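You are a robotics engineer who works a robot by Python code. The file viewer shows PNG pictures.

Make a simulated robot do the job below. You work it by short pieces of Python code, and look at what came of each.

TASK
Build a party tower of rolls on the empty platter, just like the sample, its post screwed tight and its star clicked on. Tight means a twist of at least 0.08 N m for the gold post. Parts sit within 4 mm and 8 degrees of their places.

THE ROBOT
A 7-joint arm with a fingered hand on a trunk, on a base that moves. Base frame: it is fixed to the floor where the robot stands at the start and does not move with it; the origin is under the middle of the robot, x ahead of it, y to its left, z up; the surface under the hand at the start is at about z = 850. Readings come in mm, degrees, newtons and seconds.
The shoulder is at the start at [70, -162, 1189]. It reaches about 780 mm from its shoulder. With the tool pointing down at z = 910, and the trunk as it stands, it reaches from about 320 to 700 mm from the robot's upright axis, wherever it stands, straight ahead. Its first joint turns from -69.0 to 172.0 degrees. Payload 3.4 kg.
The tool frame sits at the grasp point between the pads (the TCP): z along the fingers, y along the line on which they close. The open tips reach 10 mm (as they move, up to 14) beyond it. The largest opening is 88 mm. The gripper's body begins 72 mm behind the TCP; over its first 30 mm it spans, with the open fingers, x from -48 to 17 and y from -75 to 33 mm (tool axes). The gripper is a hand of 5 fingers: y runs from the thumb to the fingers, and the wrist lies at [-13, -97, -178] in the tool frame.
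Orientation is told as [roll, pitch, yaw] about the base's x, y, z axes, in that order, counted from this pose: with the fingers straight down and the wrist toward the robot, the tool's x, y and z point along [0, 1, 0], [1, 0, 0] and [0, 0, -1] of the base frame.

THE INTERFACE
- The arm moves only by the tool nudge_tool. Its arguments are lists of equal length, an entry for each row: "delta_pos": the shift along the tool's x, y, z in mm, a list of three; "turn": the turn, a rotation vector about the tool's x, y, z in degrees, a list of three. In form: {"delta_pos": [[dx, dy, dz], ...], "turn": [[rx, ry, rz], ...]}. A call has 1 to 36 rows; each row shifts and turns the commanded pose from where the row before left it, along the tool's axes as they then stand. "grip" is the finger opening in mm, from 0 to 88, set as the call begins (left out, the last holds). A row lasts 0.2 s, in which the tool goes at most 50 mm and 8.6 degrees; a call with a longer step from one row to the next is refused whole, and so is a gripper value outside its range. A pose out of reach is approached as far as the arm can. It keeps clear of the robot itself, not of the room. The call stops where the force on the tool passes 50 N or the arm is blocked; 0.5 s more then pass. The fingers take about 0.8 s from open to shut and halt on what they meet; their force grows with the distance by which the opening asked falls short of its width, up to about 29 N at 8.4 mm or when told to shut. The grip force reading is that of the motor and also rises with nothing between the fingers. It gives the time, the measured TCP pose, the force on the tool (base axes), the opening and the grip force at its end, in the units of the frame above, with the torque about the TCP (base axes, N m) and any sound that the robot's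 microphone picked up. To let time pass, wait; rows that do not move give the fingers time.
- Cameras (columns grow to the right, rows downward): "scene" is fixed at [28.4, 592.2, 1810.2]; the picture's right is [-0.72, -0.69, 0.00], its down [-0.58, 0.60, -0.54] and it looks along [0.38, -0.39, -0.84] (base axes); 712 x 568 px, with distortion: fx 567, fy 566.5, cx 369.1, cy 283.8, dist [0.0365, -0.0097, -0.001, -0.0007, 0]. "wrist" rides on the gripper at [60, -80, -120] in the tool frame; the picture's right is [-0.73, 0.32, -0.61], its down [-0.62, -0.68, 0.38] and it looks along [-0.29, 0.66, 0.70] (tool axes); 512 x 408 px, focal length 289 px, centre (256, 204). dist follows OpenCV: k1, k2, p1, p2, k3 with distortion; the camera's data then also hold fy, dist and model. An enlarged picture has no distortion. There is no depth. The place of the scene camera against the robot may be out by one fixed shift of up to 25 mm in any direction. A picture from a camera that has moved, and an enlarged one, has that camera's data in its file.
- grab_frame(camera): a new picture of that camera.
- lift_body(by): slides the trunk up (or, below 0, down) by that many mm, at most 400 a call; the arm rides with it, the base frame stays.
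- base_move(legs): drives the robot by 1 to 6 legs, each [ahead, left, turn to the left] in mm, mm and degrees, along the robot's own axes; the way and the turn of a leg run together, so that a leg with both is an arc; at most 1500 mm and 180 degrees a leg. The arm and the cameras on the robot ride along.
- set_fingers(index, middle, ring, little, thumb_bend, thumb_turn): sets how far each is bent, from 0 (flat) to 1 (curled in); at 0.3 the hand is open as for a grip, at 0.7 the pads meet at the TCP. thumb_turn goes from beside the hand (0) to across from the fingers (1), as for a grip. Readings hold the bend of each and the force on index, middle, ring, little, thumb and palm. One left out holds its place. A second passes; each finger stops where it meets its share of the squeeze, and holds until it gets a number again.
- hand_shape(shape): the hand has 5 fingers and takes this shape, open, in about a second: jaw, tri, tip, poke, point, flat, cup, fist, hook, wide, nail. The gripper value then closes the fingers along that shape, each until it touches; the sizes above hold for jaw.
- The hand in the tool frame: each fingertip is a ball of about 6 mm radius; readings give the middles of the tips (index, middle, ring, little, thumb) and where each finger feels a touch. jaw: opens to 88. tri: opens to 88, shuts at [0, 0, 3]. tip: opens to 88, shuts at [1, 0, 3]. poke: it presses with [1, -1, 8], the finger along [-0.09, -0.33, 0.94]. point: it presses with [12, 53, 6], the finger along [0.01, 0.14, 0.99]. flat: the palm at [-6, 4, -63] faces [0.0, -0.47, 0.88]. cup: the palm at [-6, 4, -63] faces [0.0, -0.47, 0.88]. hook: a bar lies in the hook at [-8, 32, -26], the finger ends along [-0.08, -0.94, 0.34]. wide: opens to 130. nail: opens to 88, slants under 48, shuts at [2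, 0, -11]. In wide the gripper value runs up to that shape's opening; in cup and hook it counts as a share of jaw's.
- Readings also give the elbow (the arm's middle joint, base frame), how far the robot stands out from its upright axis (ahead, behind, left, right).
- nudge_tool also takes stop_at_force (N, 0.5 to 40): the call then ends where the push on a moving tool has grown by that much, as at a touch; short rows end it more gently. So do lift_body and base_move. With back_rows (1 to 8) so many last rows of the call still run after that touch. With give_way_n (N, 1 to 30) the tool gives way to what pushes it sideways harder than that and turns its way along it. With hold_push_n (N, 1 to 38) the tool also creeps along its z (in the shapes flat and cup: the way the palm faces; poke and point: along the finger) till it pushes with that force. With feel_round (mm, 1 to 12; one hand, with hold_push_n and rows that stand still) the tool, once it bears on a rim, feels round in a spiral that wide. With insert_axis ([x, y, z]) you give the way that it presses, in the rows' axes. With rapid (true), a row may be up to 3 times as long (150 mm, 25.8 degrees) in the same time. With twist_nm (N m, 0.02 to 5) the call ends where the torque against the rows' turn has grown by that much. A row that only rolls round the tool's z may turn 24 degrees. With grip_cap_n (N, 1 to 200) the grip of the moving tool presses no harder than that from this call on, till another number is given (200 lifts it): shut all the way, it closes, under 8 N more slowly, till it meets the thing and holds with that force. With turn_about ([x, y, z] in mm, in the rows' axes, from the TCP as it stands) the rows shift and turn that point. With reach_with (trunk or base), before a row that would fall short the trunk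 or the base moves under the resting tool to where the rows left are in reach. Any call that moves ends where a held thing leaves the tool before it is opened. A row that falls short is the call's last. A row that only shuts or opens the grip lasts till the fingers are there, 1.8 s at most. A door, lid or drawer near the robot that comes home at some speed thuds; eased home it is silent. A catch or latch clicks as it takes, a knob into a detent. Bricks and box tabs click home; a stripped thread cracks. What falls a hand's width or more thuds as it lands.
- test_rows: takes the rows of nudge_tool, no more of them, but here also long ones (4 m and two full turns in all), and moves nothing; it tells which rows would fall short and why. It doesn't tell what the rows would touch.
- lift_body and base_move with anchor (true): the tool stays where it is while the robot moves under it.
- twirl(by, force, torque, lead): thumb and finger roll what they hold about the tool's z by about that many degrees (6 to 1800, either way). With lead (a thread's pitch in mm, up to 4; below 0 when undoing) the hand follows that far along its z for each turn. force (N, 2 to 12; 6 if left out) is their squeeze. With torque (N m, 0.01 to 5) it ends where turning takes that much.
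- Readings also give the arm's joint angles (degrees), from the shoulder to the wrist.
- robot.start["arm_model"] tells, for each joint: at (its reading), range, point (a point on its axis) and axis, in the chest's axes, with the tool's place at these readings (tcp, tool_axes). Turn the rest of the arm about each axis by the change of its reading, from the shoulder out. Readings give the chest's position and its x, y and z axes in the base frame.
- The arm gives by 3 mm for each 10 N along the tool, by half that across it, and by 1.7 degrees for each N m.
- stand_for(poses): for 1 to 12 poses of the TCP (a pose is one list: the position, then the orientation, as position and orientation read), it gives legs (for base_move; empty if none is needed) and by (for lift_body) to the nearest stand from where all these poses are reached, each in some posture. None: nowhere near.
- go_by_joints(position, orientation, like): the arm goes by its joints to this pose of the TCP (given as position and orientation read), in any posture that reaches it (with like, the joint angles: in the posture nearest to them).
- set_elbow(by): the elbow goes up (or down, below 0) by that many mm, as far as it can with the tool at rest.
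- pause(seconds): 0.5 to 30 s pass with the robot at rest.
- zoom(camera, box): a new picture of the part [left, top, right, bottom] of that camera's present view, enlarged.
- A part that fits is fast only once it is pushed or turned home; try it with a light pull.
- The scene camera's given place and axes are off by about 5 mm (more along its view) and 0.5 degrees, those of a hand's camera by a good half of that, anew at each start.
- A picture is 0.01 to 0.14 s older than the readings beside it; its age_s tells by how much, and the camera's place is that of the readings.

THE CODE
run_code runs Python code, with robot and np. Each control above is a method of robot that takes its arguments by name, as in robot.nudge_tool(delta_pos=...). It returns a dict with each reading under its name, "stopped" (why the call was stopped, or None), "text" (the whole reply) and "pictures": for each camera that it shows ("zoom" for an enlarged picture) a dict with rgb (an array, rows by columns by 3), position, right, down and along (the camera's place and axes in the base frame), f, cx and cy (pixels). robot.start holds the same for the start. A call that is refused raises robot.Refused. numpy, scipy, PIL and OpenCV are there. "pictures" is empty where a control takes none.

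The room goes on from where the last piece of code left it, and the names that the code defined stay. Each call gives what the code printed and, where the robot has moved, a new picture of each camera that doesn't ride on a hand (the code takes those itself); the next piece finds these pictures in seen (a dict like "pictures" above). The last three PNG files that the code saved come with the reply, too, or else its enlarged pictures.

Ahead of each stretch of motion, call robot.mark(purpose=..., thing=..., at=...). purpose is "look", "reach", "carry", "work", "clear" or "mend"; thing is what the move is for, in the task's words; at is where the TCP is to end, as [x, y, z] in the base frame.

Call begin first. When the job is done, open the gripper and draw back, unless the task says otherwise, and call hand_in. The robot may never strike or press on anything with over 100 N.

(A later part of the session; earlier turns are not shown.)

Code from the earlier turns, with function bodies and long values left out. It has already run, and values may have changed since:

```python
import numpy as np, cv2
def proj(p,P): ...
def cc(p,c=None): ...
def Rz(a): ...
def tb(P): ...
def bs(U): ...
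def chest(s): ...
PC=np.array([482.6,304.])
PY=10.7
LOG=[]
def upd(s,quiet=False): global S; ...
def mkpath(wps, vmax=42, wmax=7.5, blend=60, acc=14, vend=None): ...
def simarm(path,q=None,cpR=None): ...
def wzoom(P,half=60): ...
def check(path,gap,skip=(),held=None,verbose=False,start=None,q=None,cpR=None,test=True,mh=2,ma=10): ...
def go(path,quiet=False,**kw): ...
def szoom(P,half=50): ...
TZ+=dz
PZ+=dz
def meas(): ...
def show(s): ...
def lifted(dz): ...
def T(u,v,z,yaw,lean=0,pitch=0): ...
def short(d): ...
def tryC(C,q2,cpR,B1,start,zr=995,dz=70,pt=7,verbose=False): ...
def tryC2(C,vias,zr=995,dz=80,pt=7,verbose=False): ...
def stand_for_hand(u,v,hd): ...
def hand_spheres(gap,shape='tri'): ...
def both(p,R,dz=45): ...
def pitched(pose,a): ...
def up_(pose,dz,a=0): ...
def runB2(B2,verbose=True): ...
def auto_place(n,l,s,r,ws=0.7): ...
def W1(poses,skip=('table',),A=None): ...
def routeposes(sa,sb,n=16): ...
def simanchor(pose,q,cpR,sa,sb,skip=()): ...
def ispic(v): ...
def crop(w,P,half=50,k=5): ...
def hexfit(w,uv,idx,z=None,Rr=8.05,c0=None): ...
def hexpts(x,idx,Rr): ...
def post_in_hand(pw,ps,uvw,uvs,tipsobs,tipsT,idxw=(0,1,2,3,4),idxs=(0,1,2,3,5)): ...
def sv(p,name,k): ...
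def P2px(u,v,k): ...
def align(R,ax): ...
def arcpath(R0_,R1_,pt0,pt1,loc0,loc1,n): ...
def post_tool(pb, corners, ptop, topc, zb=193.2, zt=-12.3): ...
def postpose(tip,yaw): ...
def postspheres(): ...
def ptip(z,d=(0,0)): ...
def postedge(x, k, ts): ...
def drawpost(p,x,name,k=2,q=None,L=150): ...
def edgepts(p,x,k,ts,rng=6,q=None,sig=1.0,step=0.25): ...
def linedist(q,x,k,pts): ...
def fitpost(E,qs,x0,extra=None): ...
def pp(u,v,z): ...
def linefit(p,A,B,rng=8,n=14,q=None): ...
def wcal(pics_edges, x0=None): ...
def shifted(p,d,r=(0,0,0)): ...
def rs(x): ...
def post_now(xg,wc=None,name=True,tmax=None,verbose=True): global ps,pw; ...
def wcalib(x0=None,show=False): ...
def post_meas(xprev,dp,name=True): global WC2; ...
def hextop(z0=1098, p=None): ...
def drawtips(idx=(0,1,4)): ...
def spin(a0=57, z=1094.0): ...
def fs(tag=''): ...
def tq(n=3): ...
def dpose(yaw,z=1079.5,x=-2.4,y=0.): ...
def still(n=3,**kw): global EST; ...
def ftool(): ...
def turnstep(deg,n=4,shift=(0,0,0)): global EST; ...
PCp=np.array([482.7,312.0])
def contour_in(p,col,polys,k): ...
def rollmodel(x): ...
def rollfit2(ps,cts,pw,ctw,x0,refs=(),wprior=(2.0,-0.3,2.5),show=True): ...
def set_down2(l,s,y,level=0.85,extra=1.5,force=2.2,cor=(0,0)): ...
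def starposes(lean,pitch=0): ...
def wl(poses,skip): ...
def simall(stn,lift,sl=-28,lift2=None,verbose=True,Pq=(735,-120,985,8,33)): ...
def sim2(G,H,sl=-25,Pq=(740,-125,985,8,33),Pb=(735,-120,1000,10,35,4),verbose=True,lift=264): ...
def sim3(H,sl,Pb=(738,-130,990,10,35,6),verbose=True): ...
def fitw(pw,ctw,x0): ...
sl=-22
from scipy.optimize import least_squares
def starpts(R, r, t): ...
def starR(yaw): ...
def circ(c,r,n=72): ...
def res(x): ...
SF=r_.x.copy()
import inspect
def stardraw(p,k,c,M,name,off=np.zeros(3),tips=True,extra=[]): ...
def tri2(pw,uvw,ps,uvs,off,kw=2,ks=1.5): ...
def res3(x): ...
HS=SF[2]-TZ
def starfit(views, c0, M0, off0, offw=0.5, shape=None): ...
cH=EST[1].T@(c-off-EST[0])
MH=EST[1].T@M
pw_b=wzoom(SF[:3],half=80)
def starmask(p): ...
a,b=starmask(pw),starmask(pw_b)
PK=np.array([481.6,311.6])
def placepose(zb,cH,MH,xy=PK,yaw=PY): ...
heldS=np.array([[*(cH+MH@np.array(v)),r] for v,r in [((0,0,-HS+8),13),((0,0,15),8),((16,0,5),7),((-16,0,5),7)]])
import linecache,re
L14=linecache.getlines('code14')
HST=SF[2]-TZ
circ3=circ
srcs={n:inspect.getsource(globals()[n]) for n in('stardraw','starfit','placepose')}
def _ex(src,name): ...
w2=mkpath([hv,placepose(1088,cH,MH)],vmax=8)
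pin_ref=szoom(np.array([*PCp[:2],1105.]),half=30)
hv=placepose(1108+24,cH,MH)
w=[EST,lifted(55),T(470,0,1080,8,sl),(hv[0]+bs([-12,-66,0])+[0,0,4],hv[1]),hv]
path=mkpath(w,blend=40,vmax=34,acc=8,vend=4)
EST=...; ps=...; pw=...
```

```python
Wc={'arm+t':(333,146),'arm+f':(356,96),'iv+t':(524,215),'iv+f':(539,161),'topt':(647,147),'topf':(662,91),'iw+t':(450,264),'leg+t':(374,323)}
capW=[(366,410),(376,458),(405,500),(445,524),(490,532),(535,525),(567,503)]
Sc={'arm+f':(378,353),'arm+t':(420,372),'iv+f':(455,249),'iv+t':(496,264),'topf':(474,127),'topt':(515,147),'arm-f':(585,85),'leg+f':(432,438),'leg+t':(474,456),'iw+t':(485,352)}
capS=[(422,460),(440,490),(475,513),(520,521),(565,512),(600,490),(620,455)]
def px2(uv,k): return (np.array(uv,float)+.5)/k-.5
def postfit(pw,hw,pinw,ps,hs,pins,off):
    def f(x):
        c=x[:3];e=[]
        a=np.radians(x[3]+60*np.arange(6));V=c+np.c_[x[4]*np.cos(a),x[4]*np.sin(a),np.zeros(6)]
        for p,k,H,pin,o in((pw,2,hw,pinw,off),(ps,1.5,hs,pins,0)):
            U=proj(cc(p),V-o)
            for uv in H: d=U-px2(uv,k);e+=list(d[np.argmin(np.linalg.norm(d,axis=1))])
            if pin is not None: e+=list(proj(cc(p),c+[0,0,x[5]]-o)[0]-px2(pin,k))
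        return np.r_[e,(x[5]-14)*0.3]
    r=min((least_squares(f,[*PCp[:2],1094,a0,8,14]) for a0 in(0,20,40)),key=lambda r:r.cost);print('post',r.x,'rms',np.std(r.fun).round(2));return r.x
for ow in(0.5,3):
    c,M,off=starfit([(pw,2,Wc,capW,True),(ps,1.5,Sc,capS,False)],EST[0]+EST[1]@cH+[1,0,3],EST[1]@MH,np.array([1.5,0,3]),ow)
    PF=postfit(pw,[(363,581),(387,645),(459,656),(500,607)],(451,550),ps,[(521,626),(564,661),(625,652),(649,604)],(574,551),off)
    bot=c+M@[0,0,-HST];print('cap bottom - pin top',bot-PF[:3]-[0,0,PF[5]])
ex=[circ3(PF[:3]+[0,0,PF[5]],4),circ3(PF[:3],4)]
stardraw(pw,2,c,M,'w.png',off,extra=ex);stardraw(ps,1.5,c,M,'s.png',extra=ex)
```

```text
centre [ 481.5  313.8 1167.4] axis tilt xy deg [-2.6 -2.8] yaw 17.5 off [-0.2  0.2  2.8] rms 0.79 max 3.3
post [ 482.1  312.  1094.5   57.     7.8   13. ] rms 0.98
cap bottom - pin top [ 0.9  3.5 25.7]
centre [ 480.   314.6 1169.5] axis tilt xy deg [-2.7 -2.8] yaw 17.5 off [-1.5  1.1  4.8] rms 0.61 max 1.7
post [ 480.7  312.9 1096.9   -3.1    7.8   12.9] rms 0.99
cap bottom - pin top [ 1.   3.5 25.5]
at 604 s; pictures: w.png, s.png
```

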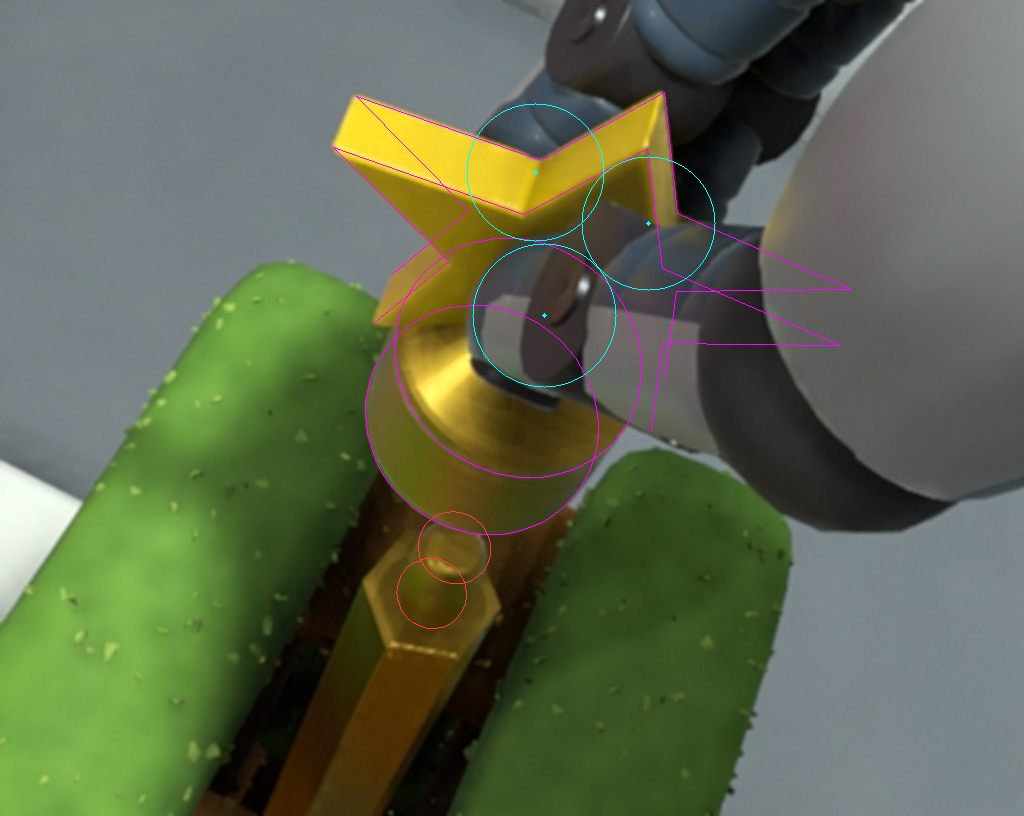

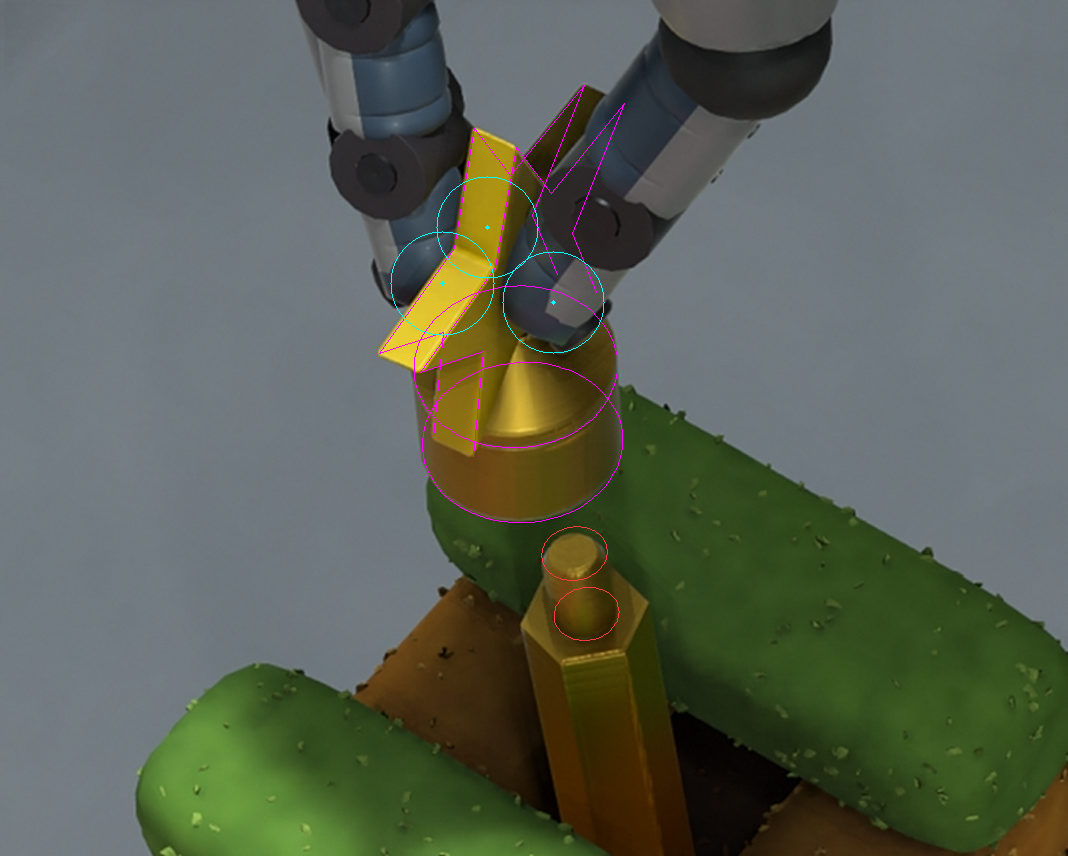

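```python
cH=EST[1].T@(c-off-EST[0]);MH=EST[1].T@M;pinK=PF[:3]+[0,0,PF[5]]-off;print(cH,pinK)
t1=placepose(pinK[2]+13,cH,MH,pinK[:2]);t2=placepose(pinK[2]+4,cH,MH,pinK[:2])
path=mkpath([EST,t1,t2],vmax=8,wmax=3,acc=4,blend=6,vend=2)
if check(path,2,skip=('star',)):
    go(path);EST=meas();print(S['fingertips'])
    pw=wzoom(EST[0]+[0,0,-26],half=75);ps=szoom(EST[0]+[0,0,-22],half=36);sv(pw,'w.png',2);sv(ps,'s.png',1.5)
```

```text
[-0.2 -1.2  2.4] [ 482.2  311.7 1105. ]
6 rows; hand (24.9, 'pin', 14, 5) arm (209.2, 'pin', 0, 5) held  ikerr 0.2 margins [13. 24.] q end [ 57.   1. -76.  83.  24. -67.  83.] sw 121
t 605.8 stop  | pos [486.7, 311.7, 1146.1] tb [ 540.5  204.6 1146.1] ori [22.0, -0.6, 5.7] | F [0.0, -0.9, -0.4] gap 0.3 ff [12.0, 7.8, 19.7] False | q [56, 0, -75, 82, 24, -67, 82] sw 122 cz 1450.9
    touch [[6.0, 3.5, 3.6], [-8.9, 1.6, 1.7], None, None, [-0.8, -3.8, 2.3]]
   err [2.8 0.9 0.2] [-0.19, 0.01, 0.03]
[[6.3, 5.9, 3.8], [-9.2, 4.0, 1.5], [-21.3, -4.2, -55.8], [-30.7, -5.1, -57.9], [0.6, -7.7, 1.8]]
at 606 s; pictures: scene, w.png, s.png
```

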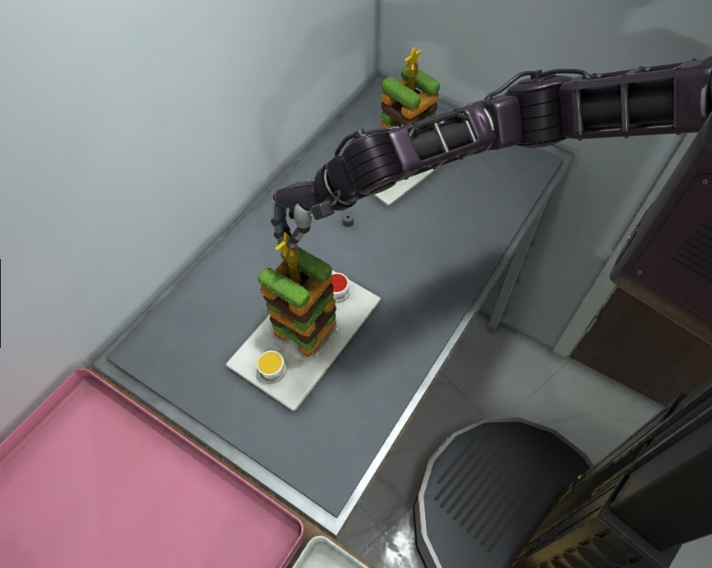

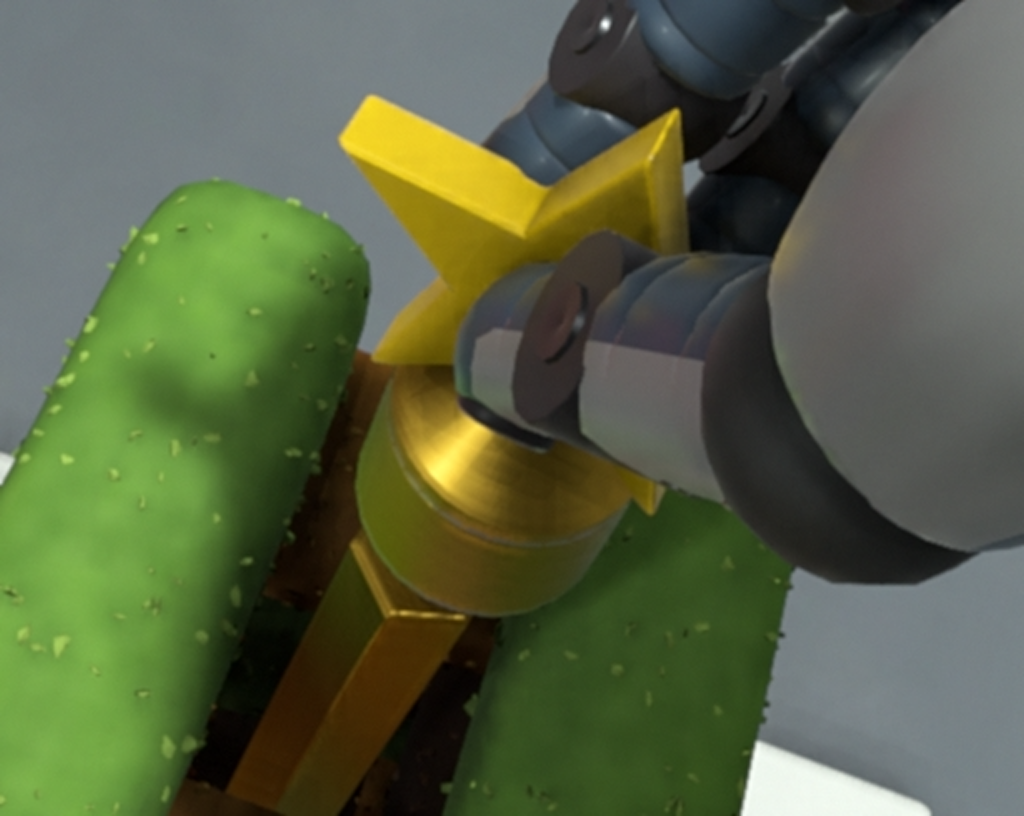

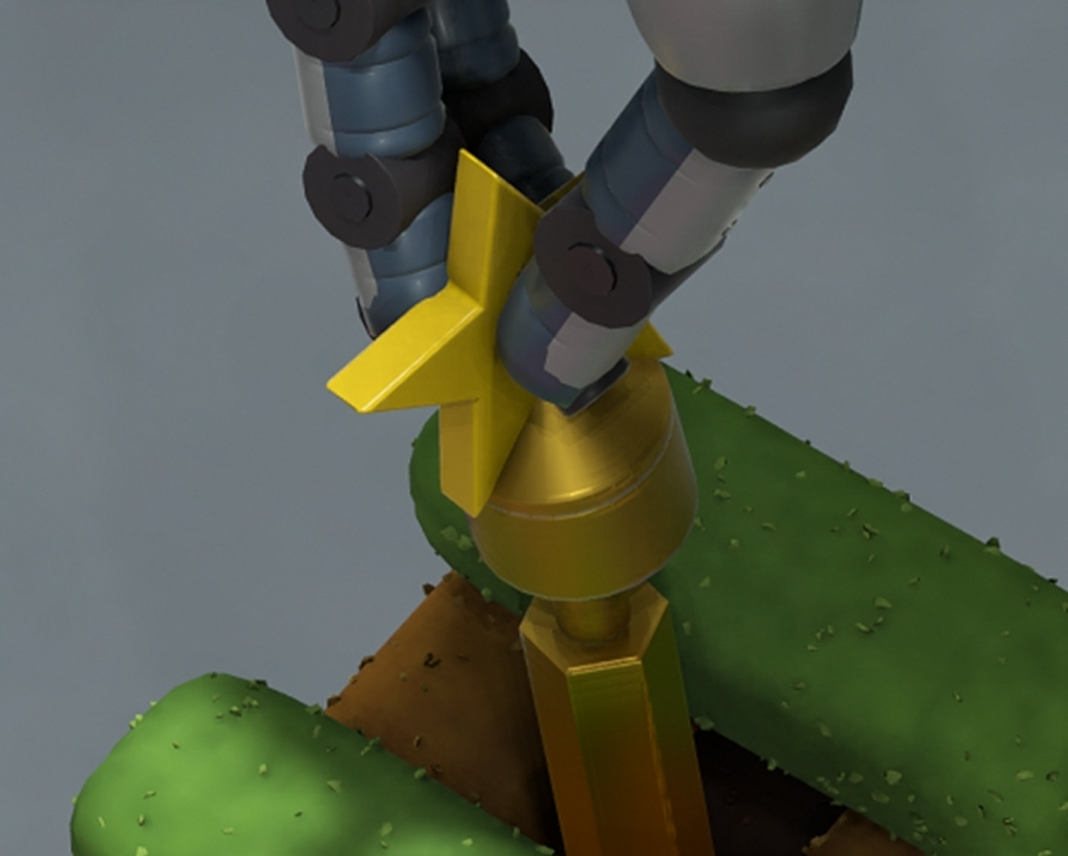

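```python
Wc={'arm+t':(339,140),'arm+f':(371,94),'iv+t':(526,236),'iv+f':(548,187),'topt':(646,160),'topf':(679,107),'iw+t':(452,288),'leg+t':(374,362),'leg-t':(652,515)}
capW=[(356,490),(368,540),(400,583),(440,608),(490,616),(535,608),(570,585)]
Sc={'arm+f':(326,386),'arm+t':(362,413),'iv+f':(447,281),'iv+t':(482,306),'topf':(461,148),'topt':(496,175),'leg+f':(441,490),'leg+t':(476,517),'iw+t':(478,401),'leg-t':(675,355)}
capS=[(482,555),(510,585),(550,599),(590,600),(635,587),(675,555),(697,505)]
c,M,off=starfit([(pw,2,Wc,capW,True),(ps,1.5,Sc,capS,False)],EST[0]+EST[1]@cH+off,EST[1]@MH,off,2)
PF=postfit(pw,[(350,544),(388,615),(468,619)],None,ps,[(518,628),(568,674),(641,663),(668,603)],None,off)
bot=c+M@[0,0,-HST];print('cap bottom - pin top',bot-PF[:3]-[0,0,13])
print('in hand',EST[1].T@(c-off-EST[0]),(EST[1].T@M).round(3).tolist())
for l in LOG[-7:]: print(l['clock'],l['bend'],l['finger forces'],l['gripper_force'],l['finger_gap'],[l['fingertips'][i] for i in(0,1,4)])
```

```text
centre [ 483.   312.6 1148.5] axis tilt xy deg [3.7 2. ] yaw 0.8 off [-2.3  0.8  5.5] rms 0.9 max 3.2
post [ 481.3  312.7 1095.9   57.2    7.9   14. ] rms 0.8
cap bottom - pin top [-0.6 -1.3  5.4]
in hand [-1.1 -1.   2.5] [[0.91, -0.107, 0.401], [0.083, 0.994, 0.077], [0.407, 0.037, -0.913]]
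594.8 [0.6, 0.61, 0.95, 0.96, 0.6, 1.0] [0.0, 0.1, 0.1, 0.0, 0.1, 0.1] 0.0 20.9 [[7.1, 16.4, 2.6], [-6.9, 15.9, 3.3], [0.3, -16.9, 2.1]]
596.5 [0.63, 0.64, 0.95, 0.96, 0.65, 1.0] [0.0, 0.0, 0.0, 0.0, 0.0, 0.1] 0.0 12.6 [[8.4, 12.7, 4.4], [-6.8, 13.4, 2.3], [-0.6, -15.2, 3.4]]
597.9 [0.69, 0.69, 0.98, 0.99, 0.69, 1.0] [3.6, 3.0, 0.1, 0.0, 6.5, 0.0] 7.3 1.3 [[8.1, 5.4, 3.7], [-6.7, 7.1, 3.7], [0.7, -7.8, 2.5]]
598.8 [0.69, 0.71, 1.0, 1.0, 0.69, 1.0] [12.0, 8.6, 0.0, 0.1, 20.6, 0.0] 20.6 1.3 [[8.1, 5.4, 3.7], [-10.3, 5.0, 2.6], [0.8, -7.4, 1.8]]
599.8 [0.7, 0.71, 1.0, 1.0, 0.69, 1.0] [11.7, 9.2, 0.0, 0.1, 20.9, 0.0] 20.3 1.0 [[8.3, 5.4, 3.1], [-10.3, 5.0, 2.6], [-0.3, -6.8, 2.3]]
604.2 [0.7, 0.7, 1.0, 1.0, 0.69, 1.0] [11.3, 8.5, 0.0, 0.0, 19.6, 0.0] 19.9 0.2 [[6.1, 3.9, 3.1], [-4.9, 5.6, 1.1], [0.6, -7.7, 1.8]]
605.8 [0.7, 0.71, 1.0, 1.0, 0.69, 1.0] [12.0, 7.8, 0.0, 0.1, 19.7, 0.0] 20.0 0.3 [[6.3, 5.9, 3.8], [-9.2, 4.0, 1.5], [0.6, -7.7, 1.8]]
at 606 s; pictures: none, as the robot has not moved
```

```python
s=still(3,grip_cap_n=8);show(s);print([S['fingertips'][i] for i in(0,1,4)])
pwa=wzoom(EST[0]+[0,0,-26],half=75)
s=upd(robot.pause(seconds=0.6));print([S['fingertips'][i] for i in(0,1,4)])
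pw=wzoom(EST[0]+[0,0,-26],half=75);ps=szoom(EST[0]+[0,0,-22],half=36);sv(pwa,'wa.png',2);sv(pw,'w.png',2);sv(ps,'s.png',1.5)
```

```text
t 606.8 stop  | pos [486.7, 311.7, 1146.2] tb [ 540.5  204.6 1146.2] ori [22.0, -0.6, 5.7] | F [0.4, -0.2, -0.1] gap 1.0 ff [5.2, 4.1, 9.2] False | q [56, 0, -75, 82, 24, -67, 82] sw 122 cz 1450.9
    mean force [0.07, -0.06, -0.15]
    touch [[7.0, 1.6, 2.8], [-6.8, 2.0, 2.8], None, None, [0.3, -3.8, 2.8]]
[[7.6, 4.9, 4.1], [-7.2, 6.8, 2.4], [0.6, -7.7, 1.8]]
t 607.4 stop  | pos [486.7, 311.7, 1146.2] tb [ 540.5  204.6 1146.2] ori [22.0, -0.6, 5.7] | F [-0.3, 0.7, 0.3] gap 0.6 ff [4.9, 3.9, 8.7] False | q [56, 0, -75, 82, 24, -67, 82] sw 122 cz 1450.9
    mean force [-0.15, 0.12, -0.02]
    touch [[7.4, 0.9, 2.6], [-8.8, 3.2, 2.5], None, None, [-0.5, -3.8, 3.0]]
[[7.9, 4.3, 4.8], [-7.2, 6.8, 2.4], [-1.4, -8.5, 2.6]]
at 607 s; pictures: scene, wa.png, w.png, s.png
```

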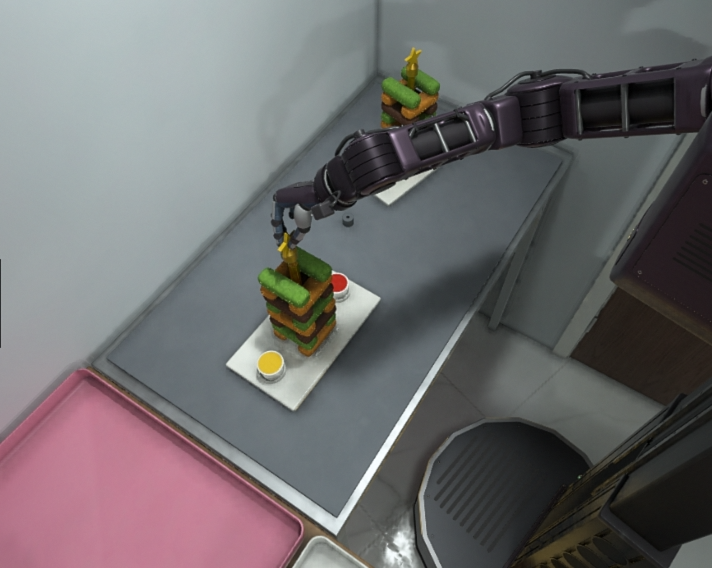

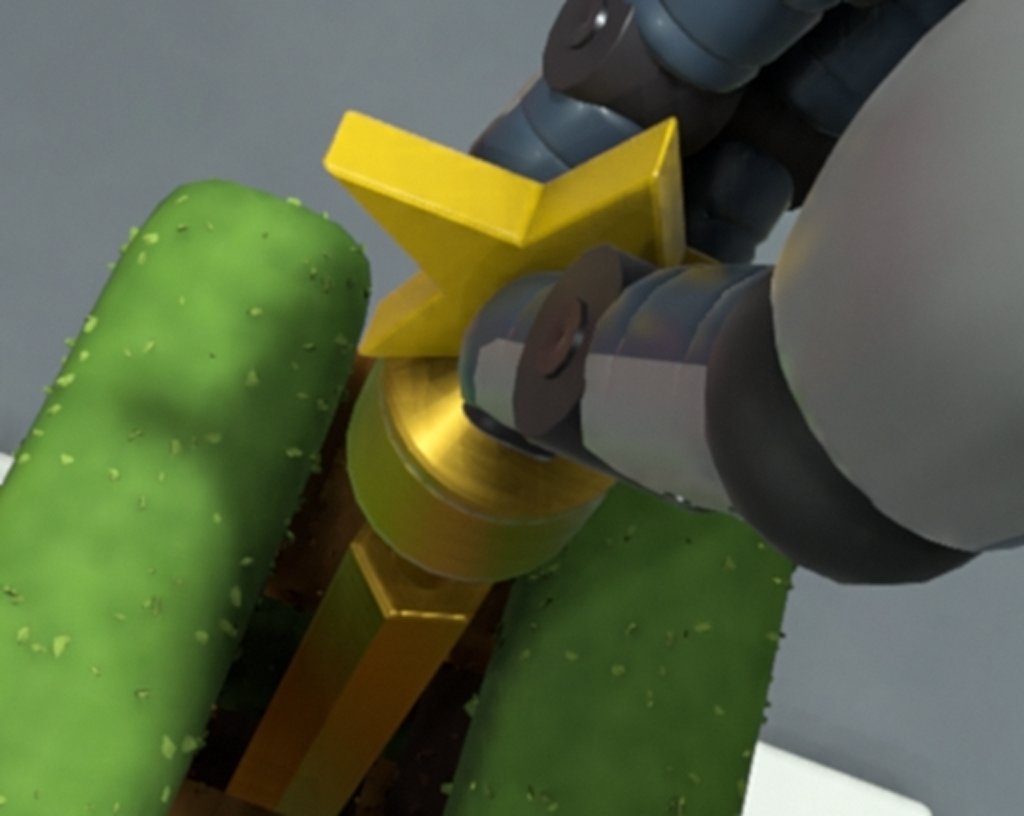

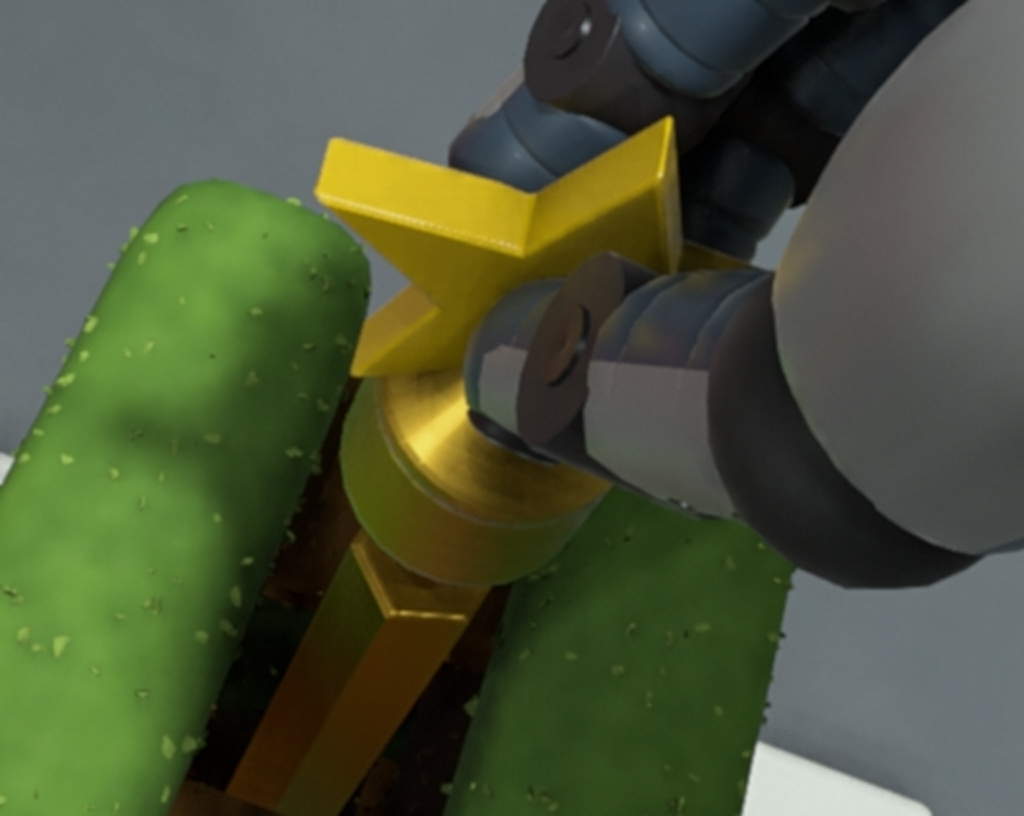

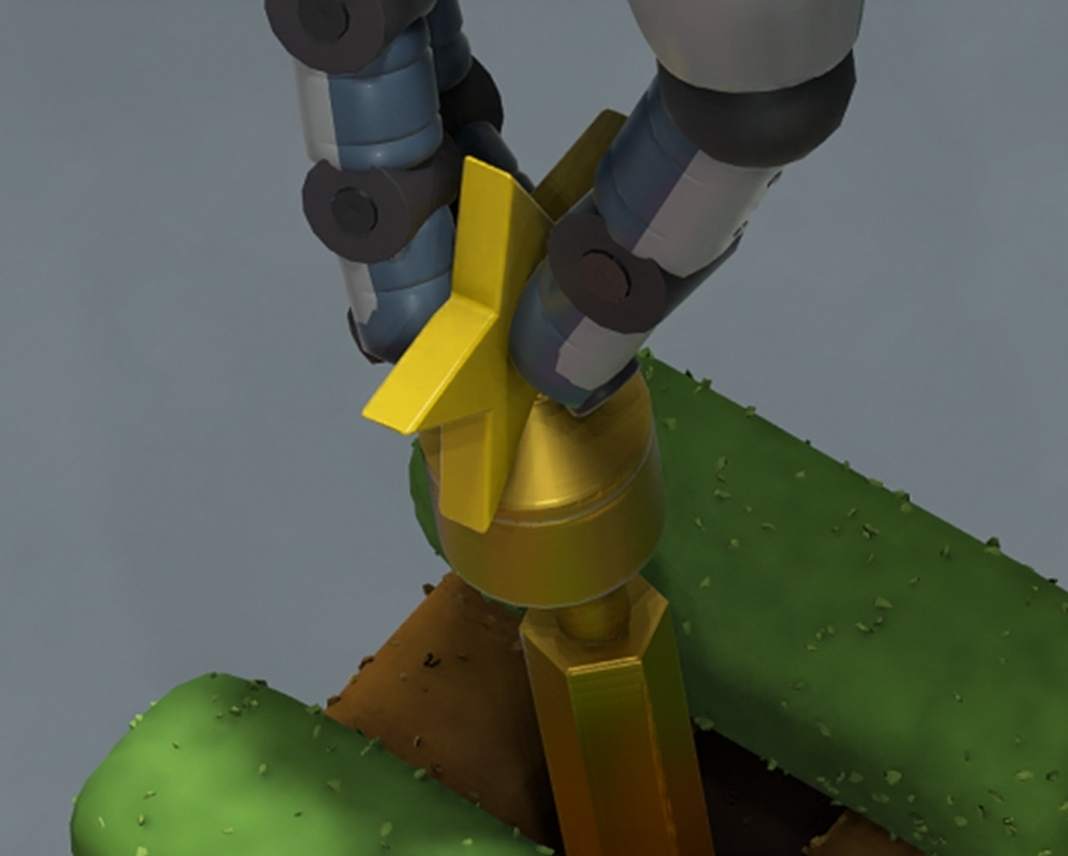

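```python
Wc={'arm+t':(315,193),'arm+f':(331,138),'iv+t':(523,256),'iv+f':(534,195),'topt':(660,177),'topf':(671,115),'iw+t':(440,309),'leg+t':(351,375)}
capW=[(341,460),(352,510),(385,552),(425,577),(475,586),(520,578),(555,555)]
Sc={'arm+f':(361,414),'arm+t':(411,435),'iv+f':(451,294),'iv+t':(497,315),'topf':(467,155),'topt':(513,176),'arm-f':(607,109),'leg+f':(440,514),'leg+t':(485,533),'iw+t':(492,410)}
capS=[(443,550),(470,585),(510,603),(555,608),(600,597),(640,568),(665,520)]
c,M,off=starfit([(pw,2,Wc,capW,True),(ps,1.5,Sc,capS,False)],c,M,off,2)
PF=postfit(pw,[(350,544),(388,615),(468,619)],None,ps,[(518,628),(568,674),(641,663),(668,603)],None,off)
bot=c+M@[0,0,-HST];print('cap bottom - pin top',bot-PF[:3]-[0,0,13])
print('in hand',EST[1].T@(c-off-EST[0]),(EST[1].T@M).round(3).tolist())
ca,Ma,_=starfit([(pwa,2,{'arm+t':(323,164),'arm+f':(349,110),'iv+t':(521,246),'iv+f':(543,184),'topt':(654,177),'topf':(675,116),'iw+t':(443,293),'leg+t':(359,355)},[(346,450),(358,505),(390,548),(430,573),(480,582),(525,574),(560,550)],True)],c,M,off,0.01)
print('earlier sample (wrist only)',ca+Ma@[0,0,-HST]-PF[:3]-[0,0,13])
```

```text
centre [ 482.4  314.  1149.5] axis tilt xy deg [ 0.6 -1.3] yaw 16.0 off [-2.6  1.4  5.7] rms 0.77 max 2.2
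post [ 480.4  313.4 1097.5   -2.8    7.9   14. ] rms 0.89
cap bottom - pin top [1.6 1.5 4.8]
in hand [-0.1 -1.2  2.2] [[0.921, 0.161, 0.354], [-0.179, 0.984, 0.018], [0.345, 0.08, -0.935]]
centre [ 483.   314.  1148.8] axis tilt xy deg [ 0.2 -0.7] yaw 8.6 off [-2.6  1.4  5.7] rms 0.64 max 2.1
earlier sample (wrist only) [2.5 1.1 4. ]
at 607 s; pictures: none, as the robot has not moved
```

```python
p0,Rp=EST;p1=p0+[-2.0,-1.3,-0.5]
path=[(p1,Rp)]+[(p1-[0,0,z],Rp) for z in np.r_[np.arange(0.8,8,1.0),np.arange(9,15.5,1.5)]]
zpin0=p0[2]-4.5
s=go(path,stop_at_force=3);EST=meas();print('depth on pin',zpin0-EST[0][2],[S['fingertips'][i] for i in(0,1,4)])
pw=wzoom(EST[0]+[0,0,-26],half=75);ps=szoom(EST[0]+[0,0,-22],half=36);sv(pw,'w.png',2);sv(ps,'s.png',1.5)
```

```text
t 610.5 stop  | pos [482.0, 308.9, 1131.1] tb [ 535.3  202.9 1131.1] ori [22.0, -0.6, 5.7] | F [-1.3, -0.4, -0.2] gap 0.0 ff [5.3, 3.7, 9.0] False | q [56, 1, -77, 82, 22, -66, 83] sw 121 cz 1452.5
    touch [[7.7, 1.2, 3.6], [-8.2, 3.0, 2.8], None, None, [1.6, -3.9, 2.4]]
   err [-1.4 -1.8  0.2] [0.02, -0.05, 0.05]
depth on pin 10.817307729069853 [[8.2, 5.3, 3.9], [-7.2, 6.8, 2.4], [-0.2, -7.7, 2.9]]
at 611 s; pictures: scene, w.png, s.png
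```

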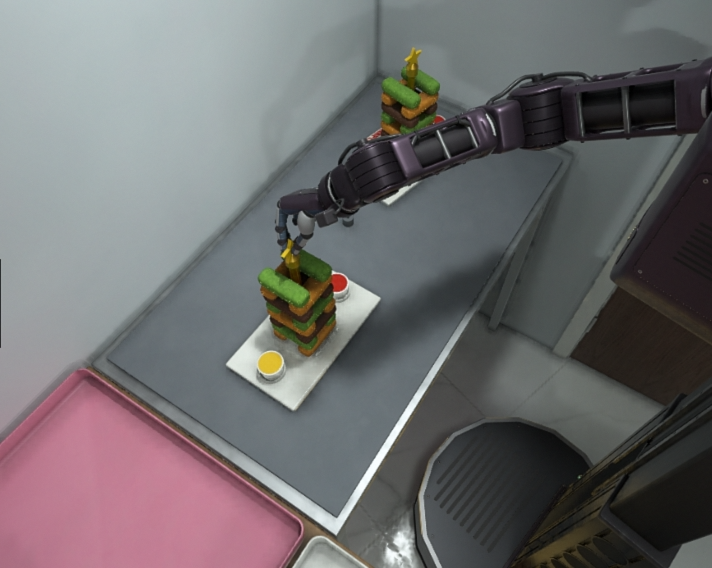

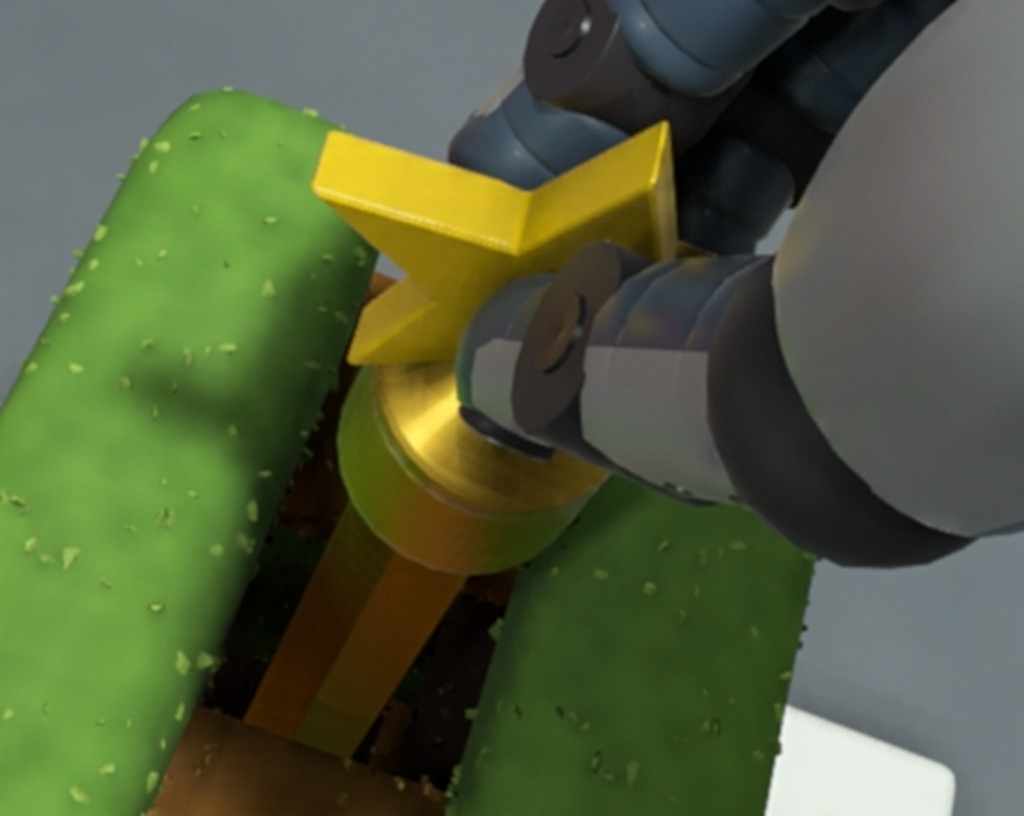

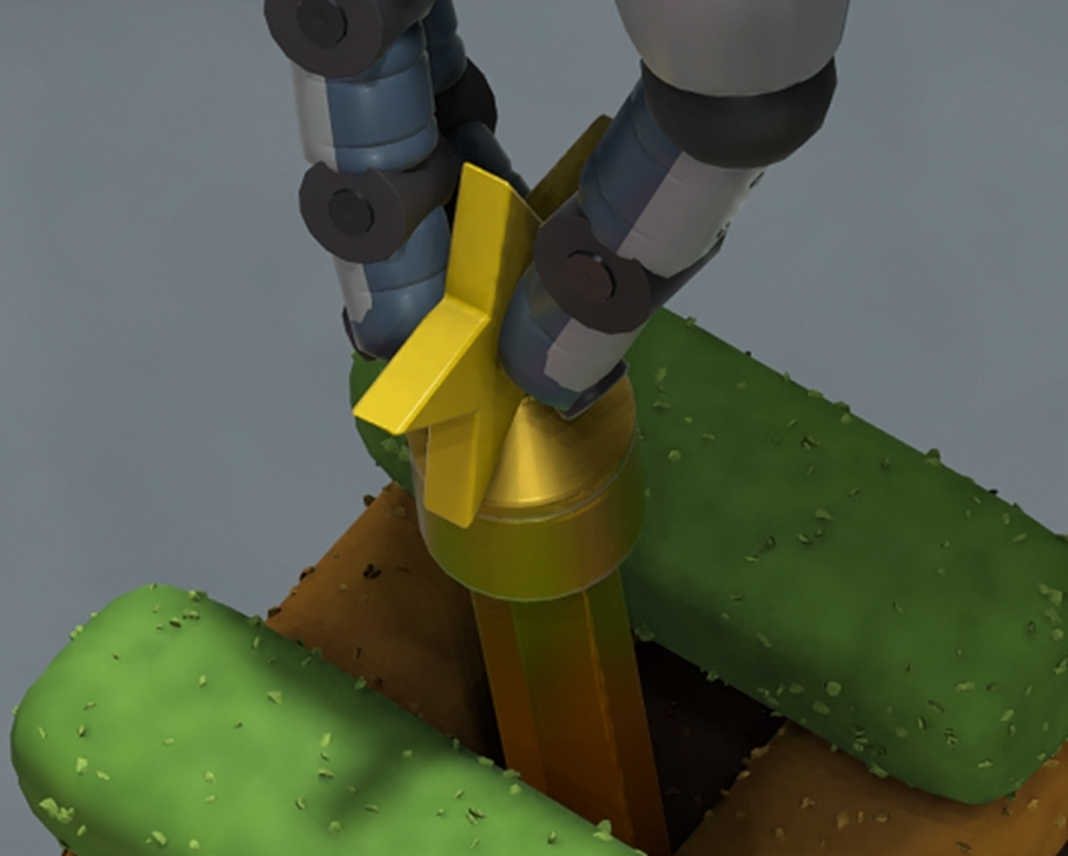

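```python
Wc={'arm+t':(311,188),'arm+f':(330,130),'iv+t':(516,254),'iv+f':(531,192),'topt':(655,183),'topf':(667,120),'iw+t':(436,301),'leg+t':(346,363)}
capW=[(338,445),(349,495),(382,540),(425,566),(470,574),(515,566),(552,543)]
Sc={'arm+f':(352,413),'arm+t':(399,435),'iv+f':(444,294),'iv+t':(488,316),'topf':(465,162),'topt':(510,184),'arm-f':(601,115),'leg+f':(424,508),'leg+t':(469,528),'iw+t':(478,410)}
capS=[(424,540),(450,577),(490,597),(535,601),(580,590),(620,562),(646,510)]
c,M,off=starfit([(pw,2,Wc,capW,True),(ps,1.5,Sc,capS,False)],c-[3,3,15],M,off,1)
bot=c+M@[0,0,-HST];print('cap bottom - hex top',bot-PF[:3],'centre - post',c-PF[:3])
print('in hand',EST[1].T@(c-off-EST[0]),(EST[1].T@M).round(3).tolist())
print(S['text'])
```

```text
centre [ 479.9  311.9 1134.5] axis tilt xy deg [-0.7 -2. ] yaw 14.7 off [-1.9  1.9  6.4] rms 0.61 max 1.6
cap bottom - hex top [-0.1 -0.3  2.7] centre - post [-0.5 -1.5 37. ]
in hand [ 0.1 -0.9  2.7] [[0.927, 0.149, 0.346], [-0.156, 0.988, -0.006], [0.342, 0.049, -0.938]]
clock: 610.5
position: [482.0, 308.9, 1131.1]
orientation: [22.0, -0.6, 5.7]
contact_force: [-1.3, -0.4, -0.2]
torque: [0.01, 0.01, -0.01]
finger_gap: 0.0
gripper_force: 7.9
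shape: tri
bend: [0.69, 0.69, 1.0, 1.0, 0.7, 1.0]
finger forces: [5.3, 3.7, 0.0, 0.0, 9.0, 0.0]
fingertips: [[8.2, 5.3, 3.9], [-7.2, 6.8, 2.4], [-21.3, -4.2, -55.8], [-30.7, -5.1, -57.9], [-0.2, -7.7, 2.9]]
touch: [[7.7, 1.2, 3.6], [-8.2, 3.0, 2.8], -, -, [1.6, -3.9, 2.4]]
joint angles: [55.5, 0.7, -76.7, 81.6, 22.5, -65.6, 83.3]
elbow: [307.9, -27.2, 1281.6]
joints allow a turn about the tool's z of: [70.0, -50.0]
trunk travel left (down, up): [-938.0, 2.0]
robot x, y, heading: [-25.4, 103.1, 1.3]
stands out: [555.0, 261.0, 261.0, 261.0]
chest position: [-23.0, 102.4, 1452.5]
chest axes: [[0.9997, 0.0223, -0.001], [-0.0223, 0.9998, 0.0004], [0.001, -0.0004, 1.0]]
at 611 s; pictures: none, as the robot has not moved
```

```python
p0,Rp=EST;ax=c-off
def yawed(p,R,a,ax): Q=Rz(a);return (ax+Q@(p-ax),Q@R)
pa,Ra=yawed(p0,Rp,-2.0,ax);pa=pa+[0.5,1.4,0]
path=[(pa-[0,0,z],Ra) for z in np.arange(0.4,7.5,0.8)]
robot.mark(purpose='work',thing='star',at=(pa-[0,0,3]).round(1).tolist())
s=go(path,stop_at_force=12,grip_cap_n=12);EST=meas();print('down',p0[2]-EST[0][2]);print(S['text'])
pw=wzoom(EST[0]+[0,0,-26],half=75);ps=szoom(np.array([*PCp[:2],1104.]),half=36);sv(pw,'w.png',2);sv(ps,'s.png',1.5)
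```

```text
t 612.6 stop  | pos [481.6, 310.4, 1128.1] tb [ 535.3  204.4 1128.1] ori [22.3, -0.7, 3.6] | F [0.6, 0.9, 5.5] gap 1.7 ff [7.1, 5.6, 12.3] False | q [55, 0, -77, 81, 20, -66, 85] sw 122 cz 1453.5
    touch [[6.2, 2.3, 3.6], [-8.1, 3.0, 2.1], None, None, [-0.5, -3.8, 2.1]]
    heard snap
   err [-1.1  0.5  4.1] [0.24, -0.04, -0.11]
down 2.7255882274855594
clock: 612.6
position: [481.6, 310.4, 1128.1]
orientation: [22.3, -0.7, 3.6]
contact_force: [0.6, 0.9, 5.5]
torque: [0.03, -0.01, 0.02]
finger_gap: 1.7
gripper_force: 12.6
shape: tri
bend: [0.7, 0.7, 1.0, 1.0, 0.69, 1.0]
finger forces: [7.1, 5.6, 0.1, 0.0, 12.3, 0.0]
fingertips: [[6.3, 6.0, 3.9], [-7.0, 5.7, 2.0], [-21.3, -4.2, -55.8], [-30.7, -5.1, -57.9], [-0.1, -7.1, 2.3]]
touch: [[6.2, 2.3, 3.6], [-8.1, 3.0, 2.1], -, -, [-0.5, -3.8, 2.1]]
joint angles: [54.6, -0.2, -76.6, 80.6, 20.3, -66.3, 85.3]
elbow: [302.9, -22.8, 1279.5]
joints allow a turn about the tool's z of: [60.0, -50.0]
trunk travel left (down, up): [-938.0, 2.0]
robot x, y, heading: [-25.4, 103.1, 1.3]
stands out: [554.0, 261.0, 261.0, 261.0]
chest position: [-25.0, 102.6, 1453.5]
chest axes: [[0.9998, 0.0223, -0.0001], [-0.0223, 0.9998, 0.0008], [0.0002, -0.0008, 1.0]]
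heard: snap
at 613 s; pictures: scene, w.png, s.png
```

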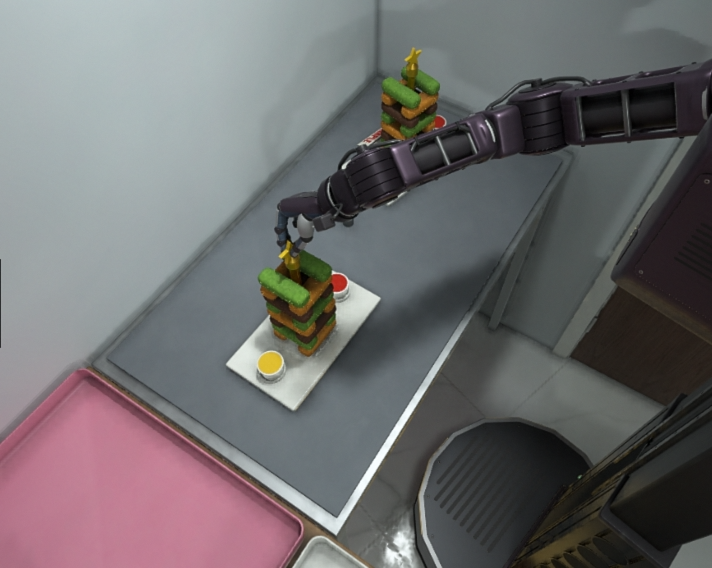

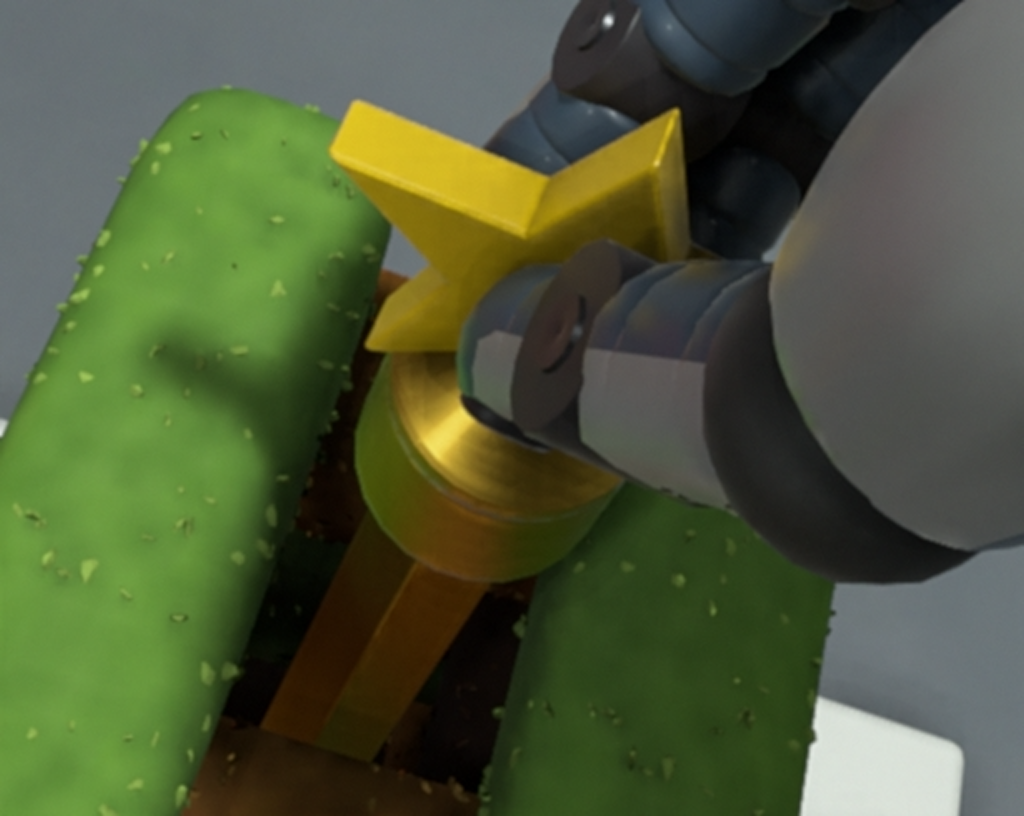

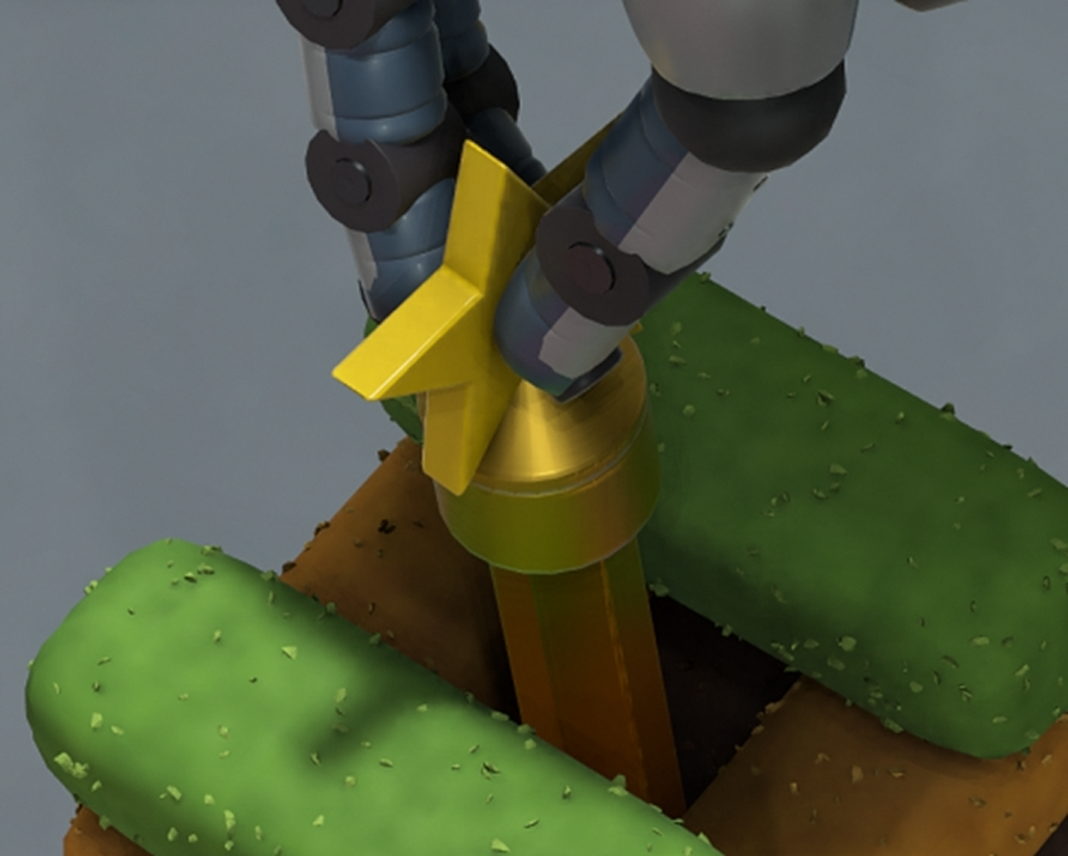

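```python
Wc={'arm+t':(329,155),'arm+f':(356,99),'iv+t':(528,236),'iv+f':(549,177),'topt':(656,166),'topf':(678,107),'iw+t':(447,282),'leg+t':(365,347)}
capW=[(355,450),(366,503),(398,546),(440,573),(490,582),(535,573),(570,548)]
Sc={'arm+f':(331,375),'arm+t':(370,401),'iv+f':(443,266),'iv+t':(481,293),'topf':(467,139),'topt':(505,165),'leg+f':(423,470),'leg+t':(459,496),'iw+t':(468,386),'leg-t':(642,328)}
capS=[(443,518),(470,553),(510,571),(552,574),(595,563),(635,535),(661,485)]
c,M,off=starfit([(pw,2,Wc,capW,True),(ps,1.5,Sc,capS,False)],c-[0,0,3],M,off,1)
bot=c+M@[0,0,-HST];print('cap bottom - hex top',bot-PF[:3],'centre - post',c-PF[:3])
starfit([(ps,1.5,Sc,capS,False)],c,M,off,1);starfit([(pw,2,Wc,capW,True)],c,M,off,.01)
print('platter yaw',PY)
stardraw(ps,1.5,c,starR(PY),'s.png',tips=False)
p3=szoom(np.array([*bs([613,-298,0])[:2],1110]),half=32)
pl=szoom(np.array([*PC,PZ+40]),half=105);sv(pl,'pl.png',1.5)
```

```text
centre [ 479.5  313.7 1132.8] axis tilt xy deg [ 0.1 -0.3] yaw 5.2 off [-1.9  2.4  6.4] rms 0.59 max 1.6
cap bottom - hex top [-0.9  0.5  1.1] centre - post [-0.9  0.3 35.3]
centre [ 477.6  314.9 1136. ] axis tilt xy deg [-0.2 -0.2] yaw 5.3 off [-1.9  2.4  6.4] rms 0.48 max 1.5
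centre [ 479.9  313.7 1132.2] axis tilt xy deg [ 0.3 -0.2] yaw 5.0 off [-1.9  2.4  6.4] rms 0.58 max 1.6
platter yaw 10.489575657344616
at 613 s; pictures: s.png, pl.png
```

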